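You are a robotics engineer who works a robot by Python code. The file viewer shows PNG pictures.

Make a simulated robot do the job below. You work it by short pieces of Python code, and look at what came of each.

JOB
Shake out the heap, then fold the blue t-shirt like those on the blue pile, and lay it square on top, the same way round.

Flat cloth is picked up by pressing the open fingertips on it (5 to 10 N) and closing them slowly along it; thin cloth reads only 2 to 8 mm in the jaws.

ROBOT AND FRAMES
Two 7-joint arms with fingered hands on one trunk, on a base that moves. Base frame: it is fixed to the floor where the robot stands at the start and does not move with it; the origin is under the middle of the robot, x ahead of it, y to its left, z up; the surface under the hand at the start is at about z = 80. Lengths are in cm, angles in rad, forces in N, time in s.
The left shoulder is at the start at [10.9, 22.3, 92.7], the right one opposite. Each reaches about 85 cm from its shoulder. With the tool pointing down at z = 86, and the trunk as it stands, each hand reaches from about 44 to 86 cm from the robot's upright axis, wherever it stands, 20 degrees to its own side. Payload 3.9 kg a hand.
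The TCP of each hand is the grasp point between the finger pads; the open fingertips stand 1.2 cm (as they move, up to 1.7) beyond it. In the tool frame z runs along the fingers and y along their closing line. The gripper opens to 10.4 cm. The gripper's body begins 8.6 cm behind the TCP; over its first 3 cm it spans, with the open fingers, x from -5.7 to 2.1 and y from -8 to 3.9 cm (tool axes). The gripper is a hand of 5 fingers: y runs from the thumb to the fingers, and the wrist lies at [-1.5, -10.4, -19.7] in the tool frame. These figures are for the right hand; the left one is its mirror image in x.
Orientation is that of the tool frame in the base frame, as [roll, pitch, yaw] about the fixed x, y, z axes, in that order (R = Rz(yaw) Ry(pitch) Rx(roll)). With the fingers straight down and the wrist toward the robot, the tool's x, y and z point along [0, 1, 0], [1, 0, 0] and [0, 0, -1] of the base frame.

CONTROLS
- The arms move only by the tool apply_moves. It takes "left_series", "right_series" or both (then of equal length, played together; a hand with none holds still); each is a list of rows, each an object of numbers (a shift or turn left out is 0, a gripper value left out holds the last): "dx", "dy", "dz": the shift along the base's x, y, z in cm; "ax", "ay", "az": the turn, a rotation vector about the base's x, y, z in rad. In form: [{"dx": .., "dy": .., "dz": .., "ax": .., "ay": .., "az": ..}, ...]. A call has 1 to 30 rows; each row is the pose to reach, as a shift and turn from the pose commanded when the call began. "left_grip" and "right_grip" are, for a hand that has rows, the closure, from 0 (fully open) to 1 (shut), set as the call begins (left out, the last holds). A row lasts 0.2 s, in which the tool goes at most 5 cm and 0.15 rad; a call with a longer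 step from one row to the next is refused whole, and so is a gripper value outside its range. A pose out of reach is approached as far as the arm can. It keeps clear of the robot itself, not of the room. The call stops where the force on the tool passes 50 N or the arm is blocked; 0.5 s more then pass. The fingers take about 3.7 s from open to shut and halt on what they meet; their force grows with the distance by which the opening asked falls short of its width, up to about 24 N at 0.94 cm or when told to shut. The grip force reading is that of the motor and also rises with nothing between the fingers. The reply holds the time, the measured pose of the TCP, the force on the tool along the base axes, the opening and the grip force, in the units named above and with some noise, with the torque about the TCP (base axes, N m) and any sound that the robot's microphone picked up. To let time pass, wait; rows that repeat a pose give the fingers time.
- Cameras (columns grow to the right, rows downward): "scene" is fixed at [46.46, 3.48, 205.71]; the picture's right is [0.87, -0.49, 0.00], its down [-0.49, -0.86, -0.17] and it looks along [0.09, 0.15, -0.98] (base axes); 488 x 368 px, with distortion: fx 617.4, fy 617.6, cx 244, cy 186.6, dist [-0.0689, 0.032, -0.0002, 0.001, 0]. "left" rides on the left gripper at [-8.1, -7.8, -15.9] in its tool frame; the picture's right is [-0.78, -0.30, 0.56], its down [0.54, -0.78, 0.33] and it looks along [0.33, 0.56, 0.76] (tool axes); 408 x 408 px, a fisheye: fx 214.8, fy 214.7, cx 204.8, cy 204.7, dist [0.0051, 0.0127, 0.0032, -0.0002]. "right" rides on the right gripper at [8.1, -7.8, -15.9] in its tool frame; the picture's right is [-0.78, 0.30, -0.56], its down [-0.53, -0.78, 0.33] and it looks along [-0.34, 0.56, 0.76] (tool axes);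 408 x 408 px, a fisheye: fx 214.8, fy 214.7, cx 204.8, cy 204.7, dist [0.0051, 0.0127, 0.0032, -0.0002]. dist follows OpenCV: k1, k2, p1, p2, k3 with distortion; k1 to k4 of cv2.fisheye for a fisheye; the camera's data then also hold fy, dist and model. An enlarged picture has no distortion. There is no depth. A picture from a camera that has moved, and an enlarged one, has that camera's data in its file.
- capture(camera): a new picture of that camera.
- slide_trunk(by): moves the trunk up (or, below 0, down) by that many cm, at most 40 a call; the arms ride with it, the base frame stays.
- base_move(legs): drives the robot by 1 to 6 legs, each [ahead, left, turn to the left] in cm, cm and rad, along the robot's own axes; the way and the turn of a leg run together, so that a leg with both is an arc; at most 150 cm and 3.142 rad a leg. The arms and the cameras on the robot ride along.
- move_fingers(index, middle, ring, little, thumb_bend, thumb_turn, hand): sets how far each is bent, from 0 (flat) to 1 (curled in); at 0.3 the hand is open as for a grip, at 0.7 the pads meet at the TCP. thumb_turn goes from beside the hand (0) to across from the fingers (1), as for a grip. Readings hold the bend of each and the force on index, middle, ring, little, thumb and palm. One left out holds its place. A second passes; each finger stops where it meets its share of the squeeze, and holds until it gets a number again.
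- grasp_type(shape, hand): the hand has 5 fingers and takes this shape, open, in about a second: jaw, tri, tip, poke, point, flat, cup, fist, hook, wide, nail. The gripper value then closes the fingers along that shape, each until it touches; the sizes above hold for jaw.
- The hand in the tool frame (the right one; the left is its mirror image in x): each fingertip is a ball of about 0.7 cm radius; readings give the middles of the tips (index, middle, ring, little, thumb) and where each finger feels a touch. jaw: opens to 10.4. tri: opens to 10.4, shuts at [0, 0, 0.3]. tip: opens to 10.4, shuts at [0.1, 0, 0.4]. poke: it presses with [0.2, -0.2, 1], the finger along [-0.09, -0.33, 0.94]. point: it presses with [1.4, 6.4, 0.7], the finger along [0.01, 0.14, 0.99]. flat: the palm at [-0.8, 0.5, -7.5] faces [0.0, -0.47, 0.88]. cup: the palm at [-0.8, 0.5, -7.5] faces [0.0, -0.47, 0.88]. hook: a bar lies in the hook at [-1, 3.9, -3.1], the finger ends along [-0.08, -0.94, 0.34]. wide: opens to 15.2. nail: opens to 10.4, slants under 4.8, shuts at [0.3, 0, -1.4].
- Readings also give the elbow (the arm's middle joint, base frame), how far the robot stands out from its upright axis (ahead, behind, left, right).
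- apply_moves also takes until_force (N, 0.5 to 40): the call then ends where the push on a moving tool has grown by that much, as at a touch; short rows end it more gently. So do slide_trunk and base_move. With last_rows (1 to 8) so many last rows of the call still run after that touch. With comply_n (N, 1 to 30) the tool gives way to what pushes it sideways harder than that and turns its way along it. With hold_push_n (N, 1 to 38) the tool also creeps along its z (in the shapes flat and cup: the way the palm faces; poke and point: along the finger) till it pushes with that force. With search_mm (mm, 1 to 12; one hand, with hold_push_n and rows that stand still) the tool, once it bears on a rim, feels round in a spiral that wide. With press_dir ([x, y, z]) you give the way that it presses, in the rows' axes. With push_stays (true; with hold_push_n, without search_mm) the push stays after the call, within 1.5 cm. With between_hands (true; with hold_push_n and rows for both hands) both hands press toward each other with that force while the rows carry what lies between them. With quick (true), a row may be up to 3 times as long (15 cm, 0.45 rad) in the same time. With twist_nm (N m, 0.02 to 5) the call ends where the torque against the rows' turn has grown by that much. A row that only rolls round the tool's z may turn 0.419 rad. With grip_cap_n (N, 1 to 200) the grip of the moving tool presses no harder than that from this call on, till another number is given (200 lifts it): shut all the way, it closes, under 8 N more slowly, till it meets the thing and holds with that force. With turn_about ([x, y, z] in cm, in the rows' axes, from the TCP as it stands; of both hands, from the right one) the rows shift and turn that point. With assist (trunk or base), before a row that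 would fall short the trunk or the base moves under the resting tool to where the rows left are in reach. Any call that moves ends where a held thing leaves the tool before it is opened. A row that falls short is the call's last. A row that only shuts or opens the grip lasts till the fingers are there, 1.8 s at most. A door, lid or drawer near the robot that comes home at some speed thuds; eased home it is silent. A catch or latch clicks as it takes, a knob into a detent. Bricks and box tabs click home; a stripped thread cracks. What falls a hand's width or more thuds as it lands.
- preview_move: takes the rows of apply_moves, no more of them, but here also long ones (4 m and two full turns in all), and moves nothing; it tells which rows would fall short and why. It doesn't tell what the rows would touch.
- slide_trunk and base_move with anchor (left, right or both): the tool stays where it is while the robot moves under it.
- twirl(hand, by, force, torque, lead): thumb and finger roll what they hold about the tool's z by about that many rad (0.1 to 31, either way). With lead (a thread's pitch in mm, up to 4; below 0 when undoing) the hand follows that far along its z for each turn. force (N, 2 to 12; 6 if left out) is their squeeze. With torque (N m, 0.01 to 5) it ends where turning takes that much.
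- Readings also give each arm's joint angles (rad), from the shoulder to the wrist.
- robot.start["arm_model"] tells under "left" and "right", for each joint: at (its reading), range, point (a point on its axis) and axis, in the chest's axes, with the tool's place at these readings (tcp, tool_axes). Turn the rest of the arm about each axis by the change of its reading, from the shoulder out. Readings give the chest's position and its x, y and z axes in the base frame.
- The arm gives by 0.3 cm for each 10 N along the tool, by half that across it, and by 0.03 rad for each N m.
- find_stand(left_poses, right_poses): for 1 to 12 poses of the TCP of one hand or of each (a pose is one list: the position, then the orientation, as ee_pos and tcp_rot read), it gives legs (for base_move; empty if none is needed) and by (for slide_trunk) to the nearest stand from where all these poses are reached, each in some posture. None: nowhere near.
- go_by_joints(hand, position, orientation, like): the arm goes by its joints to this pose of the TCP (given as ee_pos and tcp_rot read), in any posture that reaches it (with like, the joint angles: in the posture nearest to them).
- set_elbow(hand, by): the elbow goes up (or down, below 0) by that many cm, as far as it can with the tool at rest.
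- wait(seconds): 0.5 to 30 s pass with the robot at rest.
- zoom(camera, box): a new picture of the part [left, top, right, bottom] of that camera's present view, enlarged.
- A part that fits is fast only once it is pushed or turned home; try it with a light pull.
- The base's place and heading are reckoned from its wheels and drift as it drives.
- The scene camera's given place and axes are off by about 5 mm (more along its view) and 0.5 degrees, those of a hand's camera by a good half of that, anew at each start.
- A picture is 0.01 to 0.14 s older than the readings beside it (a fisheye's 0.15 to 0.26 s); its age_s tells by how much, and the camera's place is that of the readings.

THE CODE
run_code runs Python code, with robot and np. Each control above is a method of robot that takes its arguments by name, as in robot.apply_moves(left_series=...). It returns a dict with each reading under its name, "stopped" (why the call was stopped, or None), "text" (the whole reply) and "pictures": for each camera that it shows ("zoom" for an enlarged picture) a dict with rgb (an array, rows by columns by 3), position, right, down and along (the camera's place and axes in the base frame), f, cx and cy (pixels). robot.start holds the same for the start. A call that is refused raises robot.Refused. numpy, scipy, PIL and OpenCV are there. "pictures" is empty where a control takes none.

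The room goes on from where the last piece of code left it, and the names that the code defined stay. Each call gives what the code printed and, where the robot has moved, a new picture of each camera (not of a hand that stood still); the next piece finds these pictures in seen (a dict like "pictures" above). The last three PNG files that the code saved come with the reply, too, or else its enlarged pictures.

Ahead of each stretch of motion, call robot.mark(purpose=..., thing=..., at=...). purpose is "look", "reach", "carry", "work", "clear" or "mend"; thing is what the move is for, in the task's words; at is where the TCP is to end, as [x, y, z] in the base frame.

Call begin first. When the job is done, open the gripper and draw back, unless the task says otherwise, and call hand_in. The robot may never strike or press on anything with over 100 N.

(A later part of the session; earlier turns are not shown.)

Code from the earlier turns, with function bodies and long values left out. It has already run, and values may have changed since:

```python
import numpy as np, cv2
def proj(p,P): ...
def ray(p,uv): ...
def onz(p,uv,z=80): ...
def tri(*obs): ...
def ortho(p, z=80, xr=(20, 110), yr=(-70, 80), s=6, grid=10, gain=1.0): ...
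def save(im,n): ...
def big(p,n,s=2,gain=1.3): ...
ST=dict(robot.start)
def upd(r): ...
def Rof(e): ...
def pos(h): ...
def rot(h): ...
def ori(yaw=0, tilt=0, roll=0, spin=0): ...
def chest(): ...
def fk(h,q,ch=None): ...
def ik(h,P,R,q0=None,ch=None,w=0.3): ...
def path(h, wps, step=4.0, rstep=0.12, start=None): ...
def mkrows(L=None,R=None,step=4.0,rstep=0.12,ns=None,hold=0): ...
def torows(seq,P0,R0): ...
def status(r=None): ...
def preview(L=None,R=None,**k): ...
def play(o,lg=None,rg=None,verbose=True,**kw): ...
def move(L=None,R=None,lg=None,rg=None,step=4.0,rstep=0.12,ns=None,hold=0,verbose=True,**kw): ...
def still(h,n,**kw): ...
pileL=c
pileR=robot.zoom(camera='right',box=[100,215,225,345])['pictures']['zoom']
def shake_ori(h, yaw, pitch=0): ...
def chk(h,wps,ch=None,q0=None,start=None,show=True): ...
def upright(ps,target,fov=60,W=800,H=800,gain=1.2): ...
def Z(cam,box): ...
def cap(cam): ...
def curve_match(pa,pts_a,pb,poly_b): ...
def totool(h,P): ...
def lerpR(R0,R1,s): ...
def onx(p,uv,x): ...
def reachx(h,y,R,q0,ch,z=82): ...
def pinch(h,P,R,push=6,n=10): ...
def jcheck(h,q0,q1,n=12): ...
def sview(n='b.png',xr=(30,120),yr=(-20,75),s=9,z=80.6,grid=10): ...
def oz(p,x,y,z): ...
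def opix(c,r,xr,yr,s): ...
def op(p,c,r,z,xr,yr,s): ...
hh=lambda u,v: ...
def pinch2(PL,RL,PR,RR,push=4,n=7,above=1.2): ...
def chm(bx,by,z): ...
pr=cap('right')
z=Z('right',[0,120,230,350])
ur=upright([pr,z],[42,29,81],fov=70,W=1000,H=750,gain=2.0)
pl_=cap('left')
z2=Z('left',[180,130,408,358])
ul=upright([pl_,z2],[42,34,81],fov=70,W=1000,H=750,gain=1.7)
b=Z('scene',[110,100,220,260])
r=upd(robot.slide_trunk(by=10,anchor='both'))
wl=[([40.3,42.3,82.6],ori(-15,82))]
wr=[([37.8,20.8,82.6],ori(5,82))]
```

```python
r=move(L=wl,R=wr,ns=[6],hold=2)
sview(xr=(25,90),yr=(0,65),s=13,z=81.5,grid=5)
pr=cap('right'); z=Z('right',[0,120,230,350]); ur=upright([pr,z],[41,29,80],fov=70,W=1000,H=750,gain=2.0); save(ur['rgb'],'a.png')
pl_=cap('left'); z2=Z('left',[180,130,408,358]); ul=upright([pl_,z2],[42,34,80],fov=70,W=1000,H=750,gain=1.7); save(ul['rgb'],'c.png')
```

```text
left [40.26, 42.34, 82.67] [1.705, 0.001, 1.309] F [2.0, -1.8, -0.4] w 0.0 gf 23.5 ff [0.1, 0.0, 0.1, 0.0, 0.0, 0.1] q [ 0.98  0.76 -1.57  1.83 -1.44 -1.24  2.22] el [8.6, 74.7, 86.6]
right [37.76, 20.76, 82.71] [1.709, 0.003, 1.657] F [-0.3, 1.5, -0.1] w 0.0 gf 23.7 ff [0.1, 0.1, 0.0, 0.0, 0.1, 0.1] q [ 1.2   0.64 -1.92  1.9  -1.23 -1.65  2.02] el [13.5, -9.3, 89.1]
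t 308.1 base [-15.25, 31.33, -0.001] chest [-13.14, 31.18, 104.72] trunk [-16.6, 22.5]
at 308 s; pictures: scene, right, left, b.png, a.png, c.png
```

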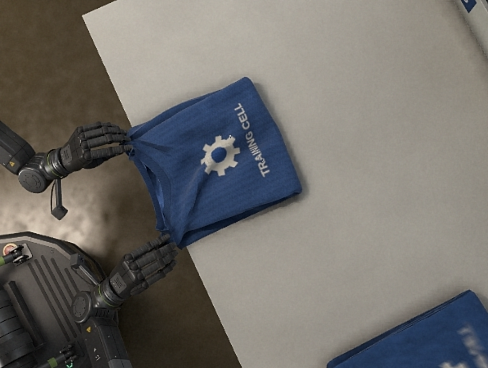

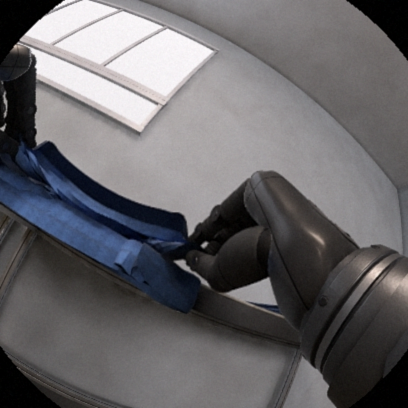

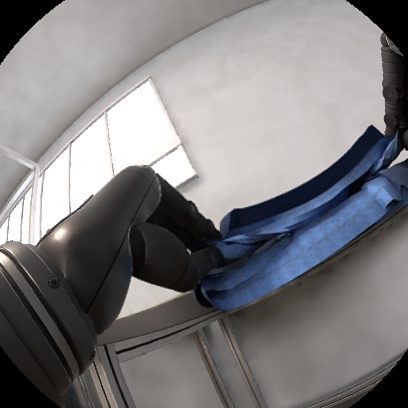

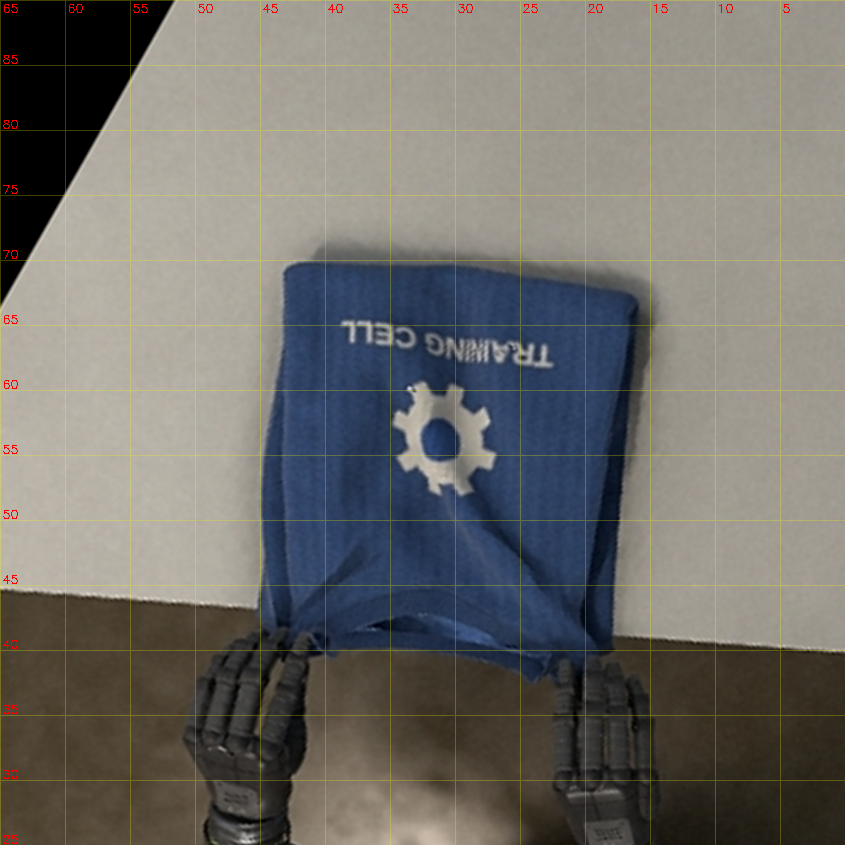

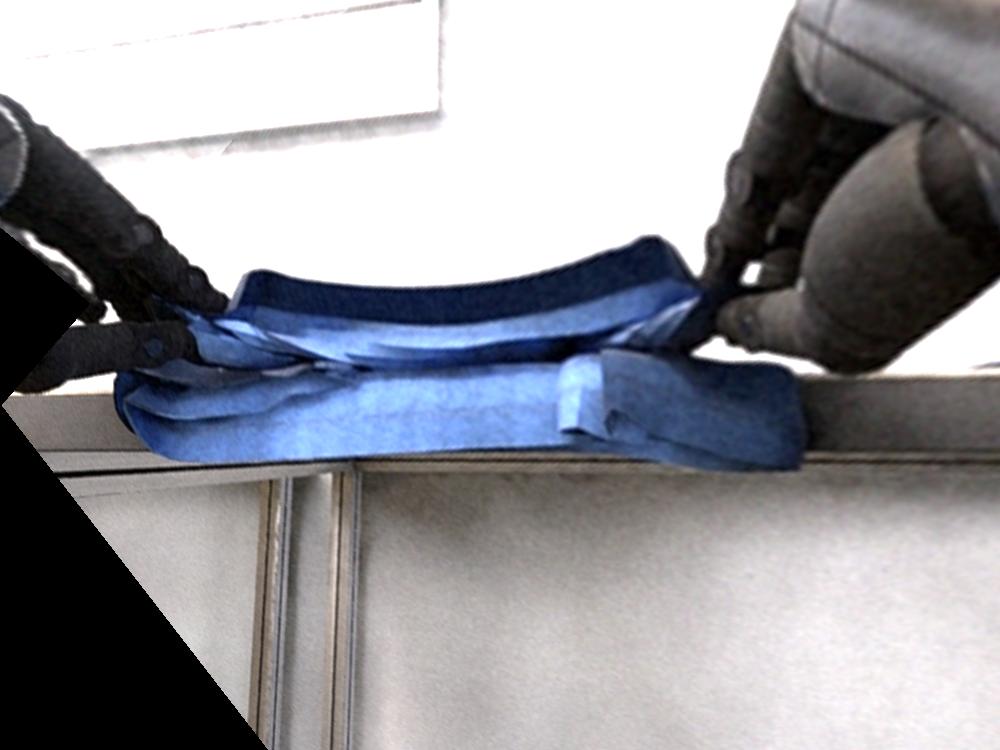

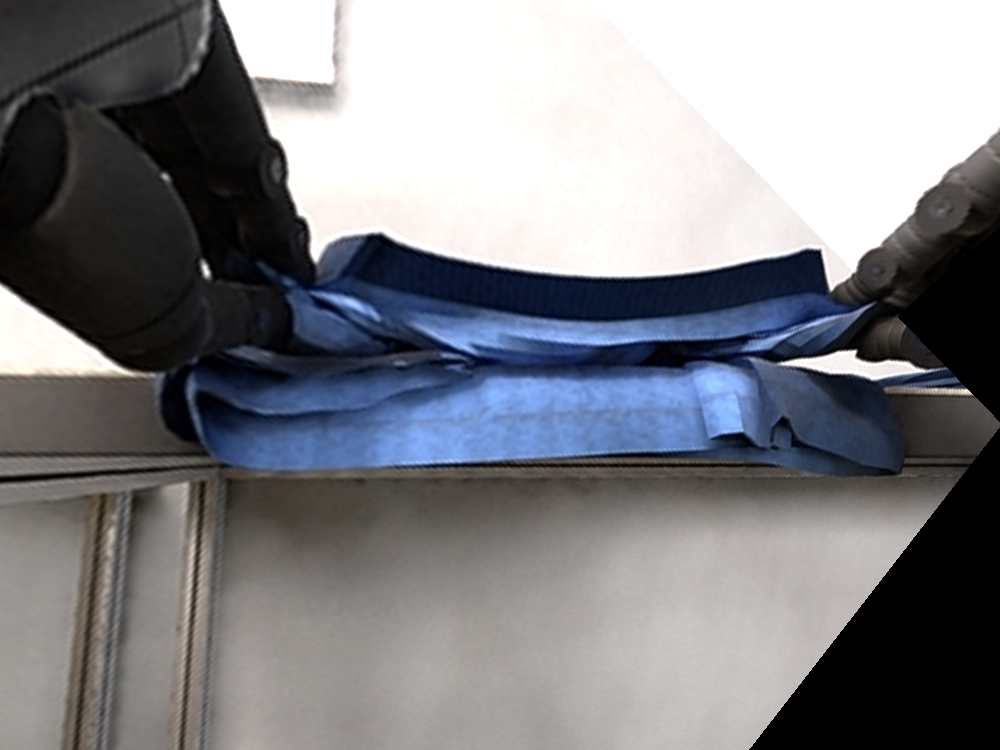

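```python
def tips(hn): return pos(hn)+rot(hn).apply(np.array(ST[hn+'_fingertips']))
ims=[]
for hn,box in (('left',[95,105,160,170]),('right',[145,210,210,275])):
    b=Z('scene',box); im=np.clip(cv2.resize(b['rgb'],None,fx=2,fy=2)*1.8,0,255).astype(np.uint8)
    for P in tips(hn):
        q=proj(b,P)*2+0.5; rr=0.7*b['f']*2/np.linalg.norm(P-b['position']); cv2.circle(im,(int(q[0]),int(q[1])),int(rr),(255,0,0),1)
    save(im,hn+'.png')
print(ur['position'],ul['position'])
print('hem right corner',tri((ur,(800,468)),(ul,(900,472))),'flap notch',tri((ur,(560,431)),(ul,(708,437))),'left flap',tri((ur,(355,368)),(ul,(472,365))))
```

```text
[20.19 27.36 77.17] [21.98 38.79 77.11]
hem right corner (array([38.77, 18.93, 76.39]), [0.11, 0.11]) flap notch (array([39.48, 26.74, 77.67]), [0.08, 0.08]) left flap (array([41.8 , 35.14, 80.39]), [0.07, 0.07])
at 308 s; pictures: left.png, right.png
```

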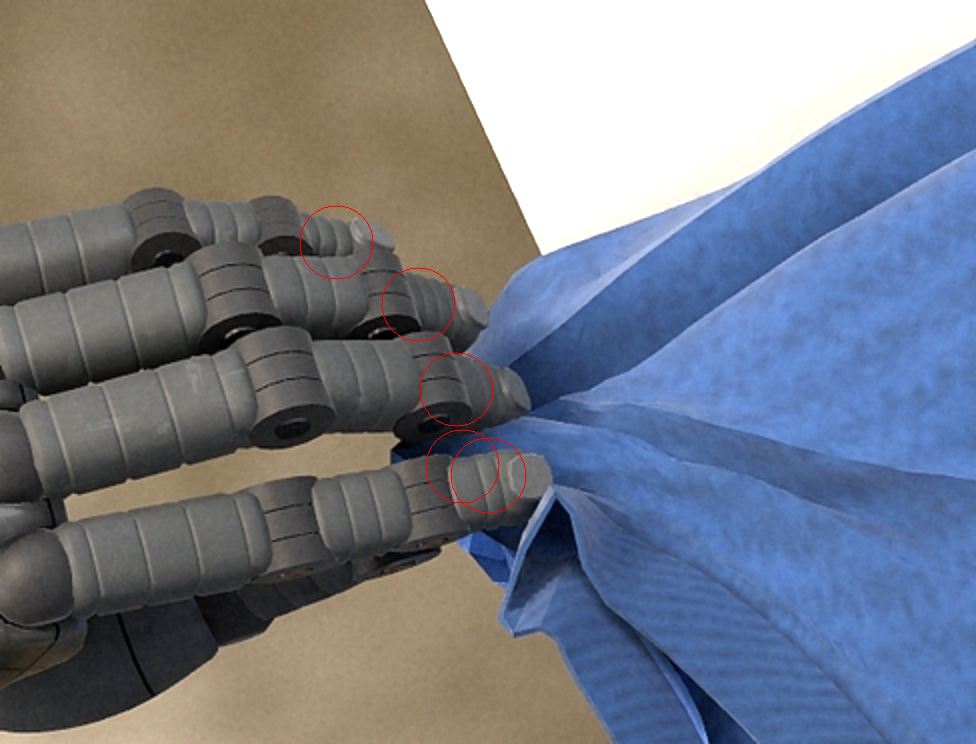

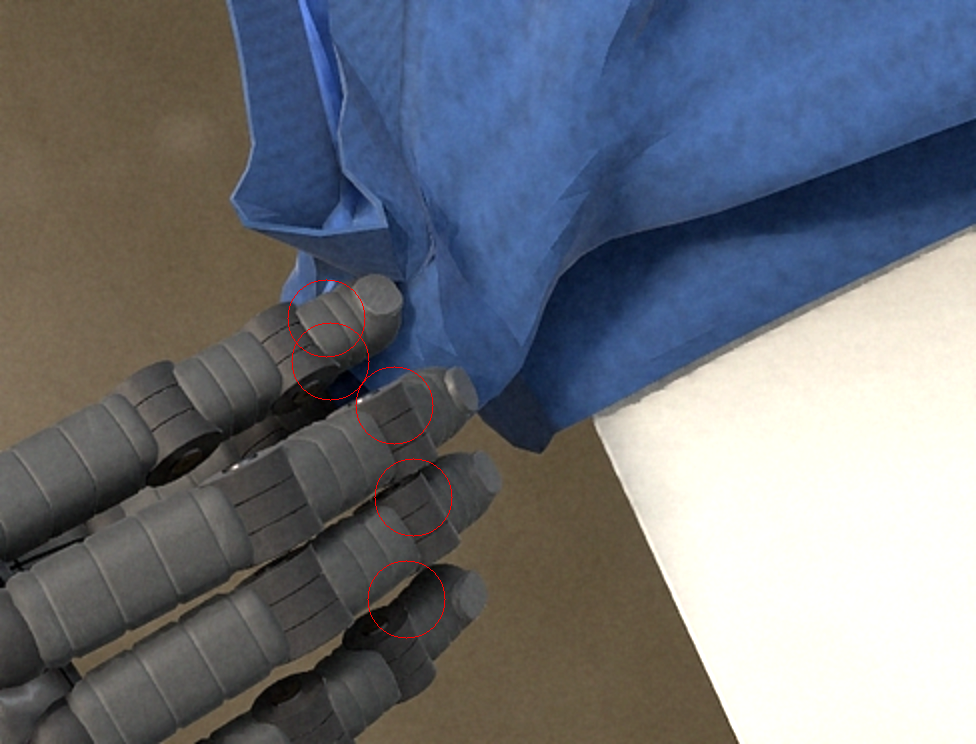

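```python
robot.mark(purpose='reach',thing="the folded t-shirt, by its collar end",at=[39.2,21,81.3])
RLg=ori(-14,88); RRg=ori(5,88)
wl=[([40.1,42.4,83.0],ori(-15,82)),([35,43.2,82.6],ori(-14,85)),([35,43.2,81.2],RLg)]; wr=[([37.6,20.8,83.0],ori(5,82)),([32.8,20.4,82.6],ori(5,85)),([33,20.4,81.2],RRg)]
chk('left',wl);chk('right',wr); preview(L=wl,R=wr)
r=move(L=wl,R=wr,lg=0.0,rg=0.0,ns=[5,6,4],hold=1)
sview(xr=(25,90),yr=(0,65),s=13,z=81.5,grid=5)
pr=cap('right'); z=Z('right',[0,120,230,350]); ur=upright([pr,z],[41,27,80],fov=60,W=1000,H=750,gain=2.0); save(ur['rgb'],'a.png')
pl_=cap('left'); z2=Z('left',[180,130,408,358]); ul=upright([pl_,z2],[42,36,80],fov=60,W=1000,H=750,gain=1.7); save(ul['rgb'],'c.png')
print(tips('left').round(1),tips('right').round(1))
```

```text
left 0 q [ 0.98  0.77 -1.57  1.84 -1.43 -1.24  2.22] err 0.0 0.0 elbow [ 8. 75. 87.] wrist [20. 49. 75.]
left 1 q [ 0.9   0.81 -1.61  1.93 -1.54 -1.36  2.17] err 0.0 0.0 elbow [ 6. 76. 86.] wrist [15. 50. 74.]
left 2 q [ 0.88  0.77 -1.62  1.84 -1.62 -1.41  2.23] err 0.0 0.0 elbow [ 6. 75. 85.] wrist [16. 50. 71.]
right 0 q [ 1.2   0.64 -1.92  1.91 -1.22 -1.65  2.02] err 0.0 0.0 elbow [13. -9. 89.] wrist [17. 17. 75.]
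right 1 q [ 1.14  0.66 -1.97  1.97 -1.36 -1.75  1.96] err 0.0 0.0 elbow [ 12. -10.  88.] wrist [12. 17. 74.]
right 2 q [ 1.11  0.63 -1.98  1.88 -1.42 -1.79  2.01] err 0.0 0.0 elbow [12. -9. 87.] wrist [13. 17. 71.]
preview 4 rows: every row is in reach
left fingertips at the last pose, as now bent (base frame): [[35.3, 42.4, 81.7], [35.5, 44.2, 81.0], [35.7, 45.9, 81.3], [34.8, 47.6, 81.5], [35.0, 43.1, 80.3]]
right fingertips at the last pose, as now bent (base frame): [[33.3, 21.0, 81.4], [33.6, 19.2, 81.3], [33.2, 17.6, 81.2], [32.2, 16.0, 81.4], [33.1, 20.6, 79.8]]
left [34.95, 43.2, 81.28] [1.606, 0.003, 1.327] F [2.1, -1.1, -0.8] w 9.73 gf 0.1 ff [0.0, 0.1, 0.1, 0.0, 0.0, 0.1] q [ 0.88  0.78 -1.63  1.84 -1.62 -1.42  2.23] el [6.5, 75.0, 85.2]
right [33.03, 20.37, 81.16] [1.611, 0.0, 1.658] F [-0.9, 1.0, -0.2] w 10.28 gf 0.0 ff [0.1, 0.0, 0.0, 0.0, 0.0, 0.0] q [ 1.03  0.65 -1.88  1.88 -1.46 -1.72  2.  ] el [10.6, -9.6, 85.8]
t 311.5 base [-15.25, 31.33, -0.001] chest [-13.2, 31.17, 104.75] trunk [-16.6, 22.5]
[[35.3 42.6 87. ]
 [35.9 44.1 87.2]
 [35.9 45.8 87.1]
 [34.5 47.8 87. ]
 [34.9 43.1 75.3]] [[33.6 21.  86.5]
 [33.8 19.3 87. ]
 [33.4 17.7 87.2]
 [31.7 16.  87. ]
 [32.9 20.4 75.2]]
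at 316 s; pictures: scene, right, left, b.png, a.png, c.png
```

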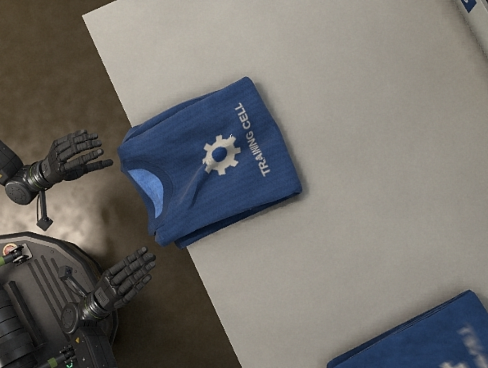

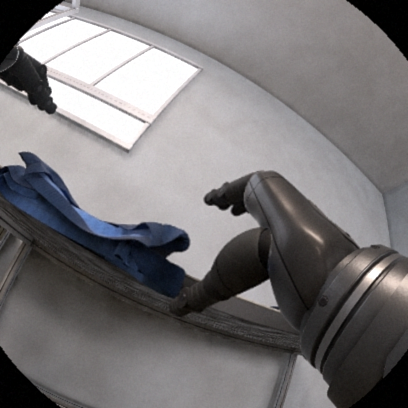

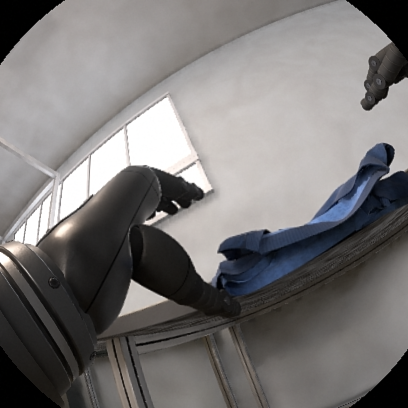

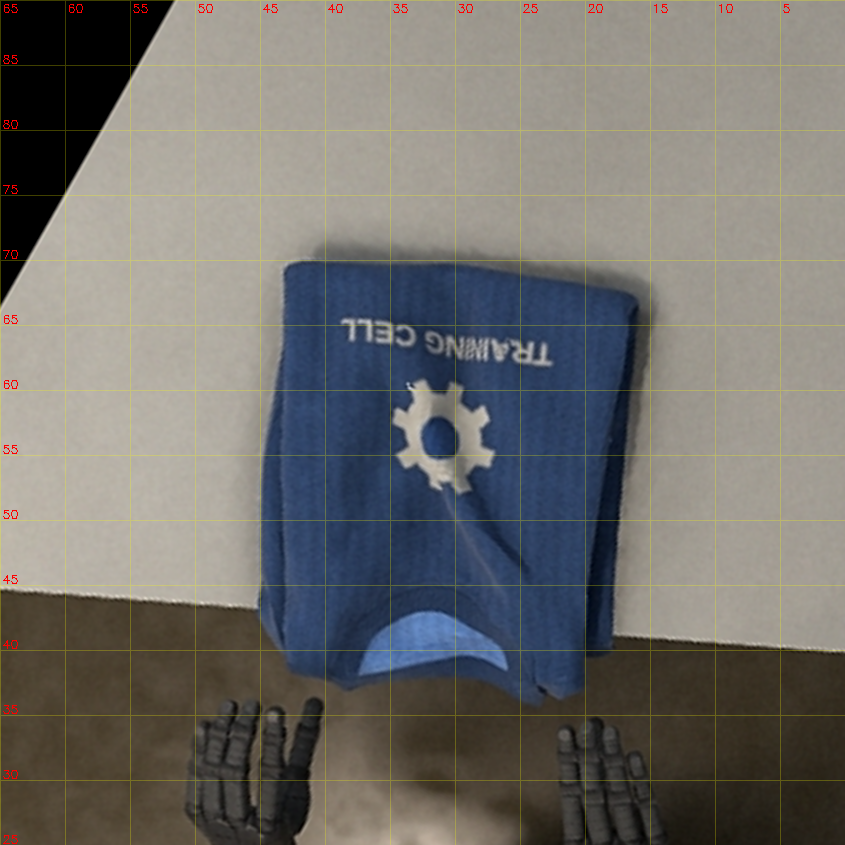

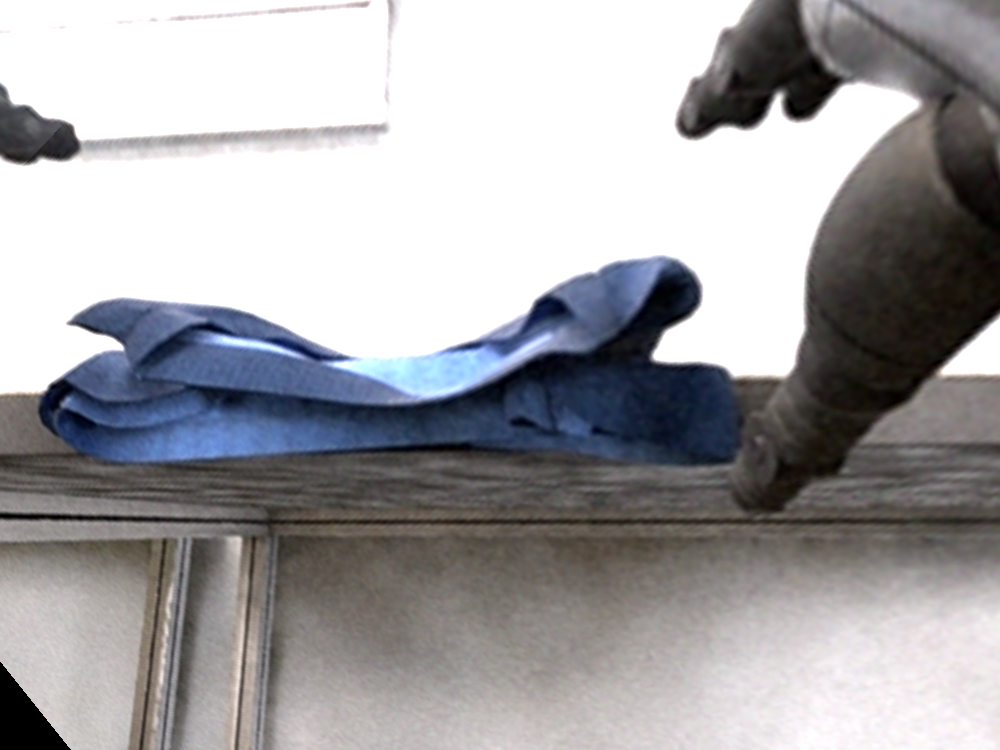

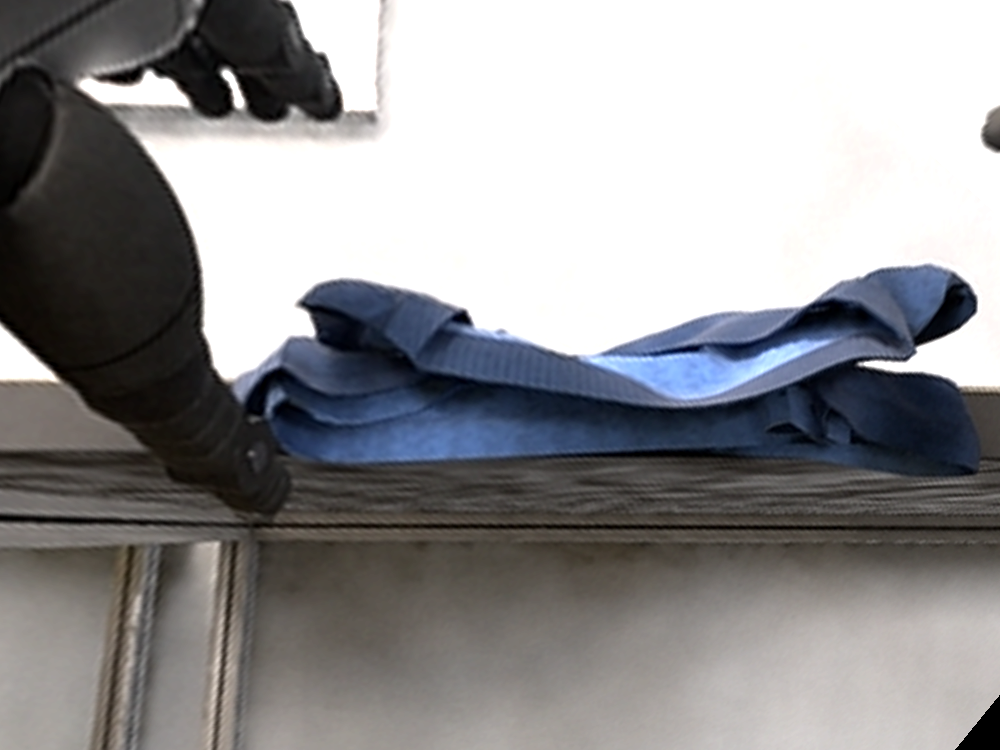

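```python
wl=[([37,42,80.6],RLg),([41.25,41.3,80.6],RLg)]; wr=[([35,21.3,80.6],RRg),([39.55,22.0,80.6],RRg)]
r=move(L=wl,R=wr,ns=[2,4],hold=1,until_force=4)
print(tips('left').round(1),tips('right').round(1))
pr=cap('right'); z=Z('right',[90,170,270,350]); ur=upright([pr,z],[40,22,79],fov=45,W=900,H=750,gain=2.0); save(ur['rgb'],'a.png')
pl_=cap('left'); z2=Z('left',[140,170,320,350]); ul=upright([pl_,z2],[42,41,79],fov=45,W=900,H=750,gain=1.7); save(ul['rgb'],'c.png')
```

```text
left [41.29, 41.28, 80.57] [1.605, -0.005, 1.325] F [1.9, -1.2, -0.9] w 9.73 gf 0.1 ff [0.1, 0.1, 0.0, 0.0, 0.1, 0.0] q [ 0.94  0.65 -1.58  1.64 -1.57 -1.33  2.31] el [9.5, 71.7, 84.3]
right [39.52, 22.03, 80.66] [1.6, -0.004, 1.66] F [-0.8, 0.9, -0.3] w 10.28 gf 0.1 ff [0.0, 0.1, 0.0, 0.0, 0.0, 0.0] q [ 1.08  0.56 -1.82  1.68 -1.38 -1.63  2.11] el [12.9, -6.8, 85.7]
t 321.1 base [-15.25, 31.33, -0.001] chest [-13.12, 31.17, 104.7] trunk [-16.6, 22.5]
[[41.7 40.6 86.3]
 [42.2 42.2 86.5]
 [42.2 43.8 86.4]
 [40.8 45.8 86.3]
 [41.3 41.3 74.6]] [[40.  22.7 86. ]
 [40.2 21.  86.5]
 [39.8 19.3 86.6]
 [38.2 17.6 86.4]
 [39.4 22.1 74.7]]
at 324 s; pictures: scene, right, left, a.png, c.png
```

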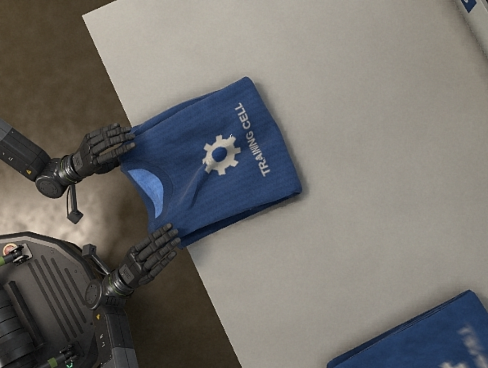

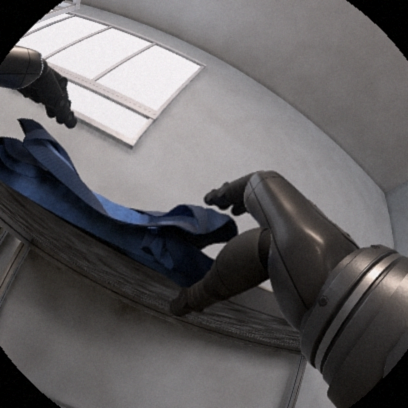

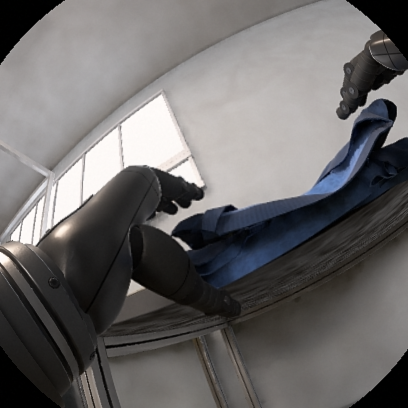

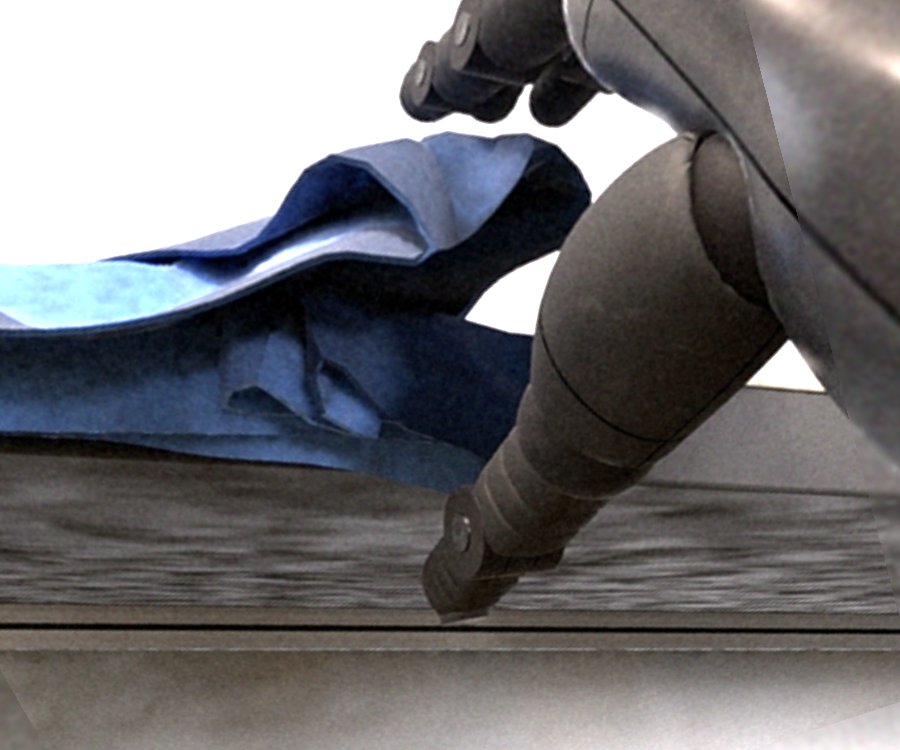

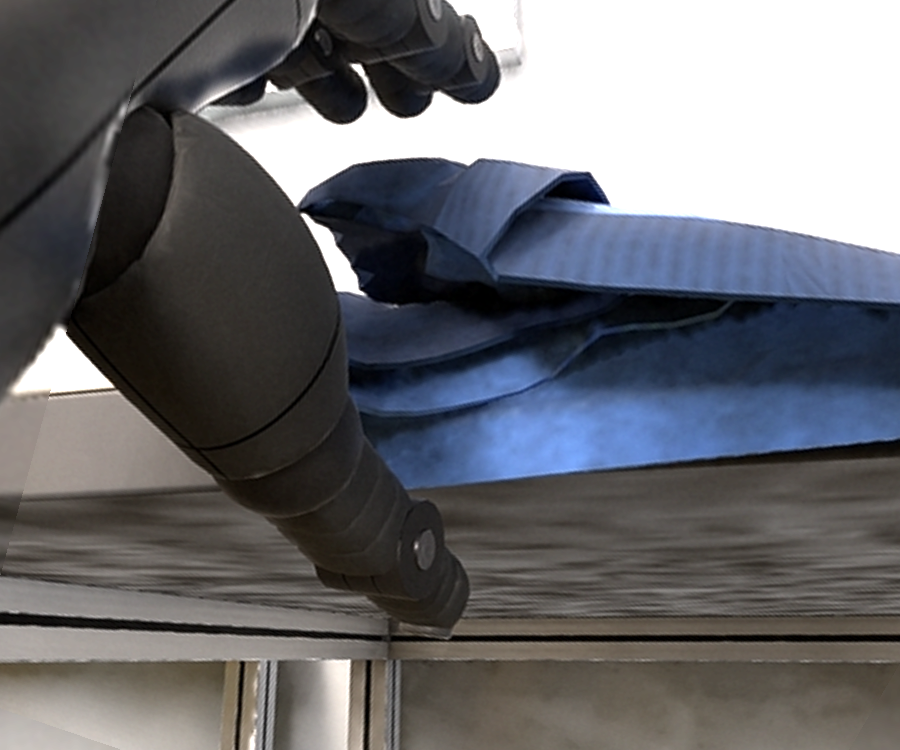

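```python
r=move(L=[([41.15,41.3,81.4],RLg)],R=[([39.45,22.0,81.4],RRg)],lg=0.65,rg=0.65,ns=[9],hold=3)
print(tips('left').round(1),tips('right').round(1))
pr=cap('right'); z=Z('right',[90,170,270,350]); ur=upright([pr,z],[40,22,80],fov=35,W=900,H=750,gain=2.2); save(ur['rgb'],'a.png')
pl_=cap('left'); z2=Z('left',[140,170,320,350]); ul=upright([pl_,z2],[42,41,80],fov=35,W=900,H=750,gain=1.9); save(ul['rgb'],'c.png')
```

```text
left [41.17, 41.31, 81.38] [1.609, 0.003, 1.325] F [1.6, -1.2, -1.2] w 1.1 gf 0.6 ff [0.0, 0.0, 0.0, 0.0, 0.0, 0.0] q [ 0.95  0.66 -1.57  1.67 -1.56 -1.32  2.29] el [9.4, 72.1, 84.6]
right [39.47, 21.99, 81.34] [1.607, 0.004, 1.658] F [-0.8, 1.1, -0.3] w 1.84 gf 0.2 ff [0.0, 0.0, 0.0, 0.1, 0.1, 0.0] q [ 1.09  0.57 -1.82  1.71 -1.37 -1.62  2.09] el [12.9, -7.2, 86.1]
t 329.2 base [-15.25, 31.33, -0.001] chest [-13.13, 31.17, 104.7] trunk [-16.6, 22.5]
[[41.4 40.7 82.3]
 [41.9 42.3 82.3]
 [41.9 44.  81.8]
 [41.1 45.8 82. ]
 [41.4 41.2 79.5]] [[39.9 22.6 82.8]
 [40.1 21.  82.8]
 [39.7 19.3 82.4]
 [38.6 17.6 82.6]
 [39.7 22.1 79.6]]
at 329 s; pictures: scene, right, left, a.png, c.png
```

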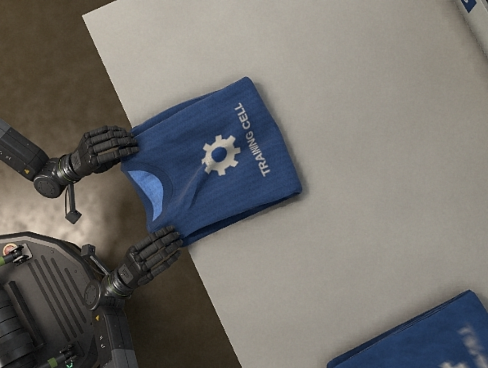

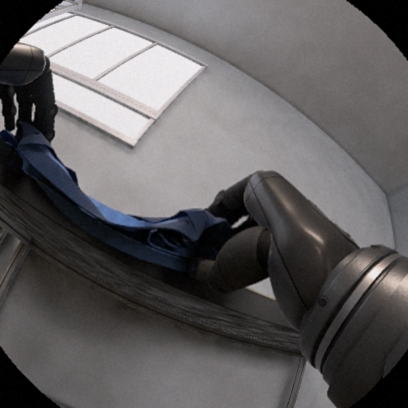

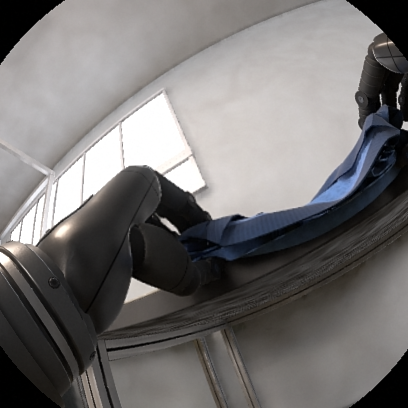

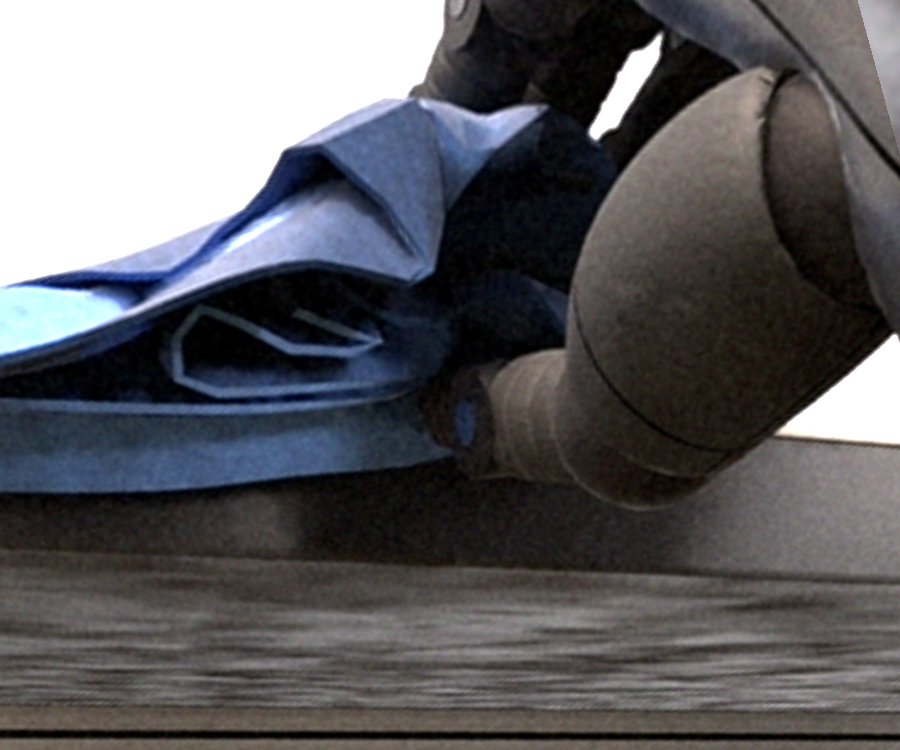

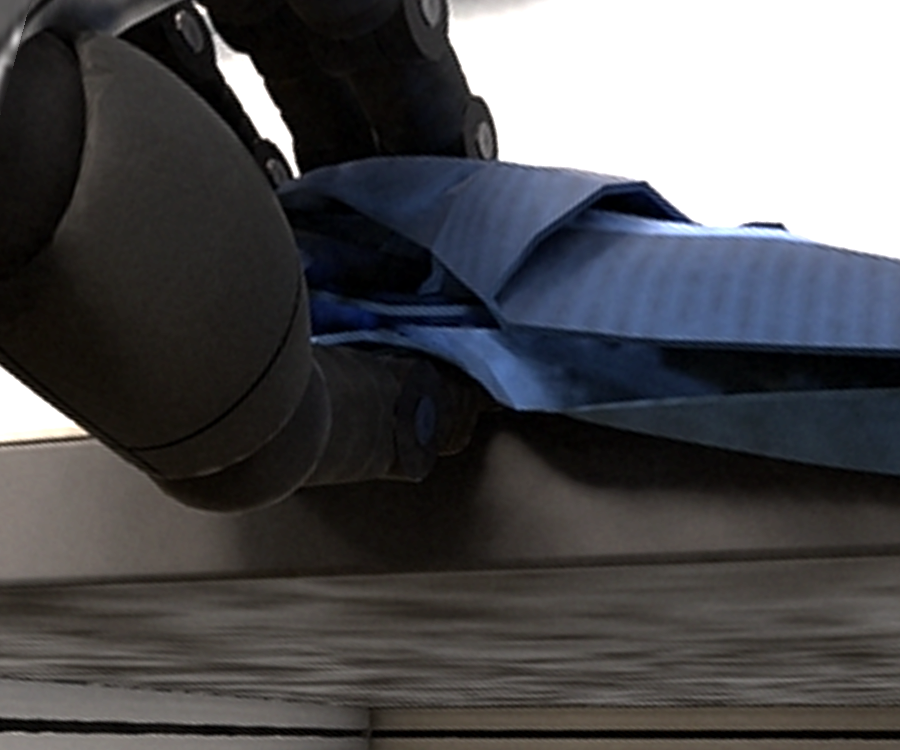

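```python
z2=Z('left',[330,90,408,200]); ul=upright([pl_,z2],[39.5,22,80],fov=22,W=900,H=750,gain=2.0); save(ul['rgb'],'a.png')
z=Z('right',[0,110,80,210]); ur=upright([pr,z],[41.5,40,80],fov=22,W=900,H=750,gain=2.2); save(ur['rgb'],'b.png')
z=Z('right',[160,230,230,300]); big(z,'c.png',gain=2.0)
```

```text
at 329 s; pictures: a.png, b.png, c.png
```

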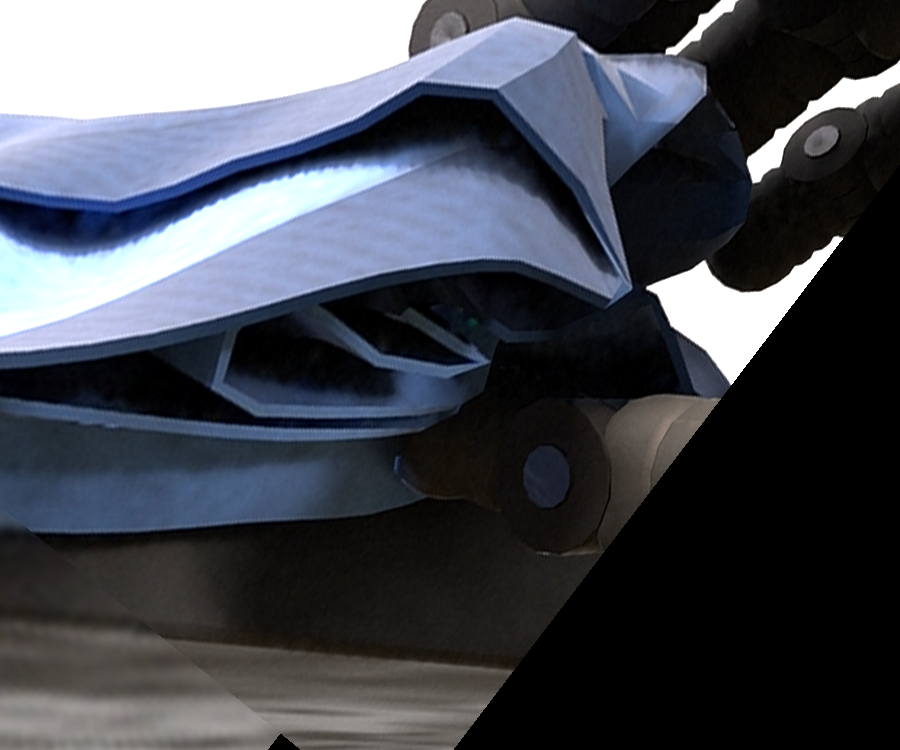

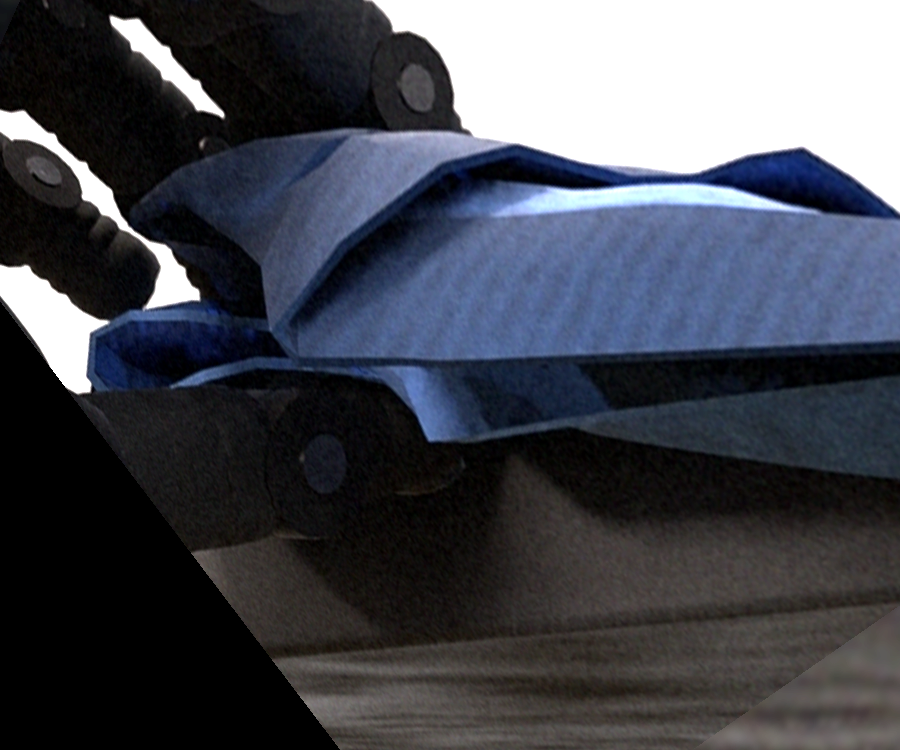

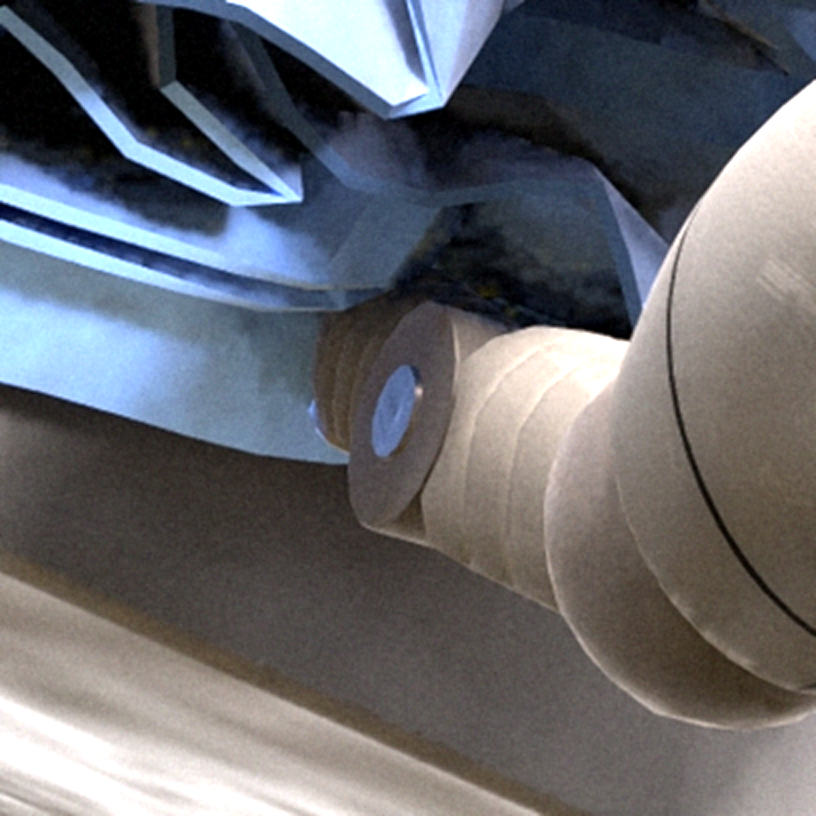

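```python
import inspect
print(ST.keys())
pl=cap('left'); pr=cap('right'); ps=cap('scene')
big(pl,'l.png',1.5); big(pr,'r.png',1.5); sview()
```

```text
dict_keys(['stopped', 'text', 'time_s', 'left_ee_pos', 'left_tcp_rot', 'left_ft_force', 'left_torque', 'left_width', 'left_grasp_force', 'left_shape', 'left_bend', 'left_finger forces', 'left_fingertips', 'left_joint angles', 'left_elbow', 'right_ee_pos', 'right_tcp_rot', 'right_ft_force', 'right_torque', 'right_width', 'right_grasp_force', 'right_shape', 'right_bend', 'right_finger forces', 'right_fingertips', 'right_joint angles', 'right_elbow', 'trunk travel left (down, up)', 'robot x, y, heading', 'stands out', 'chest position', 'chest axes', 'pictures', 'arm_model', "left joints allow a turn about the tool's z of", 'left_touch', 'stopped in row 8 (left hand)', 'left_mean force', 'right_mean force', "right joints allow a turn about the tool's z of", 'left hand out of reach, approached as far as the arm can', 'the left forearm leant on something, up to 4 N', 'stopped in row 5 (left hand)', 'stopped in row 5 (right hand)', 'right hand out of reach, approached as far as the arm can'])
at 329 s; pictures: l.png, r.png, b.png
```

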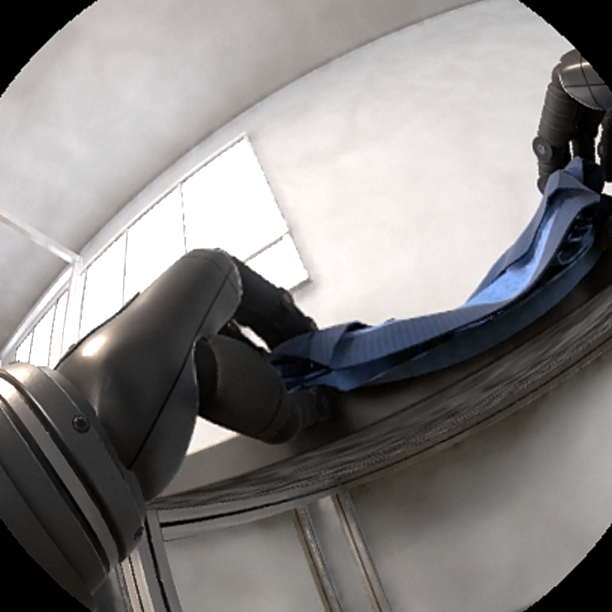

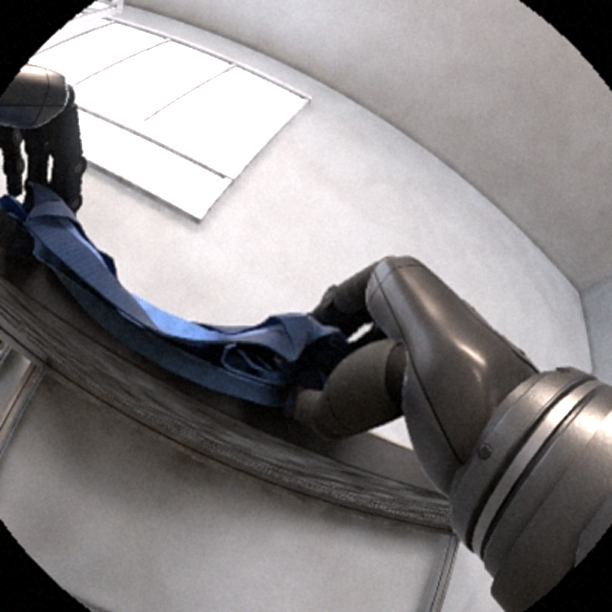

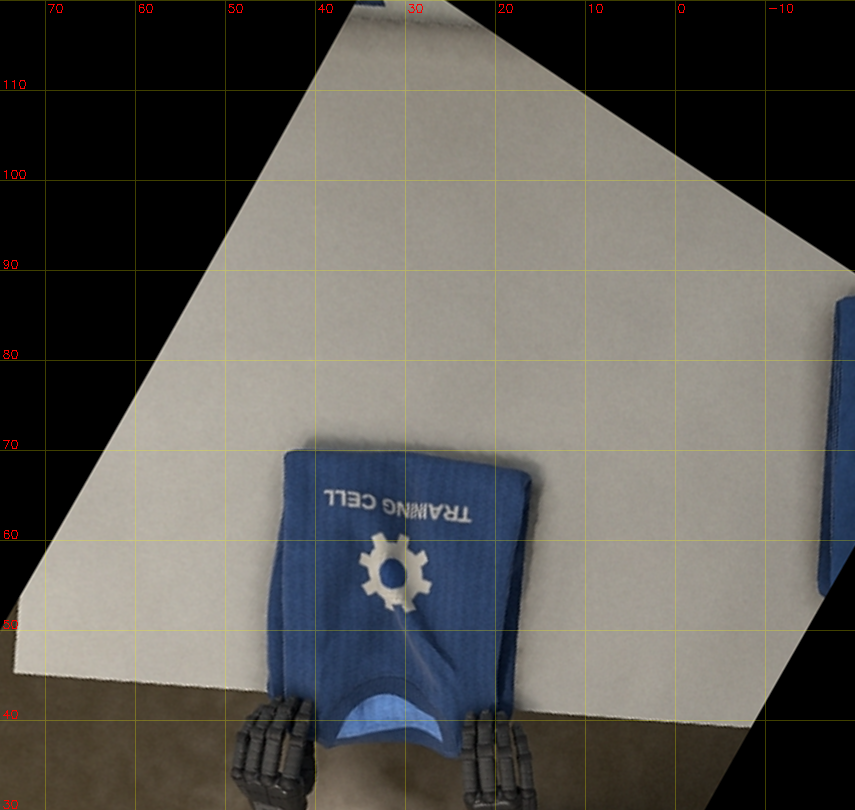

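```python
status(ST)
z=robot.zoom(camera='right',box=[130,180,270,320])['pictures']['zoom']; big(z,'r.png',2,2.2)
z=robot.zoom(camera='left',box=[150,180,290,320])['pictures']['zoom']; big(z,'l.png',2,2.2)
save(np.hstack([ortho(pileR,z=84.5,xr=(35,100),yr=(-60,-5),s=10,gain=1.4),ortho(pileL,z=84.5,xr=(35,100),yr=(-60,-5),s=10,gain=1.4)]),'b.png')
print(tips('left'),tips('right'))
```

```text
left [41.17, 41.31, 81.38] [1.609, 0.003, 1.325] F [1.6, -1.2, -1.2] w 1.1 gf 0.6 ff [0.0, 0.0, 0.0, 0.0, 0.0, 0.0] q [ 0.95  0.66 -1.57  1.67 -1.56 -1.32  2.29] el [9.4, 72.1, 84.6]
right [39.47, 21.99, 81.34] [1.607, 0.004, 1.658] F [-0.8, 1.1, -0.3] w 1.84 gf 0.2 ff [0.0, 0.0, 0.0, 0.1, 0.1, 0.0] q [ 1.09  0.57 -1.82  1.71 -1.37 -1.62  2.09] el [12.9, -7.2, 86.1]
t 329.2 base [-15.25, 31.33, -0.001] chest [-13.13, 31.17, 104.7] trunk [-16.6, 22.5]
[[41.43553043 40.6998582  82.31676068]
 [41.86530084 42.25185802 82.2904176 ]
 [41.88765983 43.9768614  81.82024381]
 [41.0953089  45.7639578  82.01172868]
 [41.39624715 41.23702283 79.46958471]] [[39.90339795 22.58589975 82.81124767]
 [40.05881634 21.03350641 82.80677038]
 [39.67291247 19.28140937 82.35275038]
 [38.64694103 17.5767198  82.64174184]
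 [39.69293643 22.05273677 79.61044415]]
at 329 s; pictures: r.png, l.png, b.png
```

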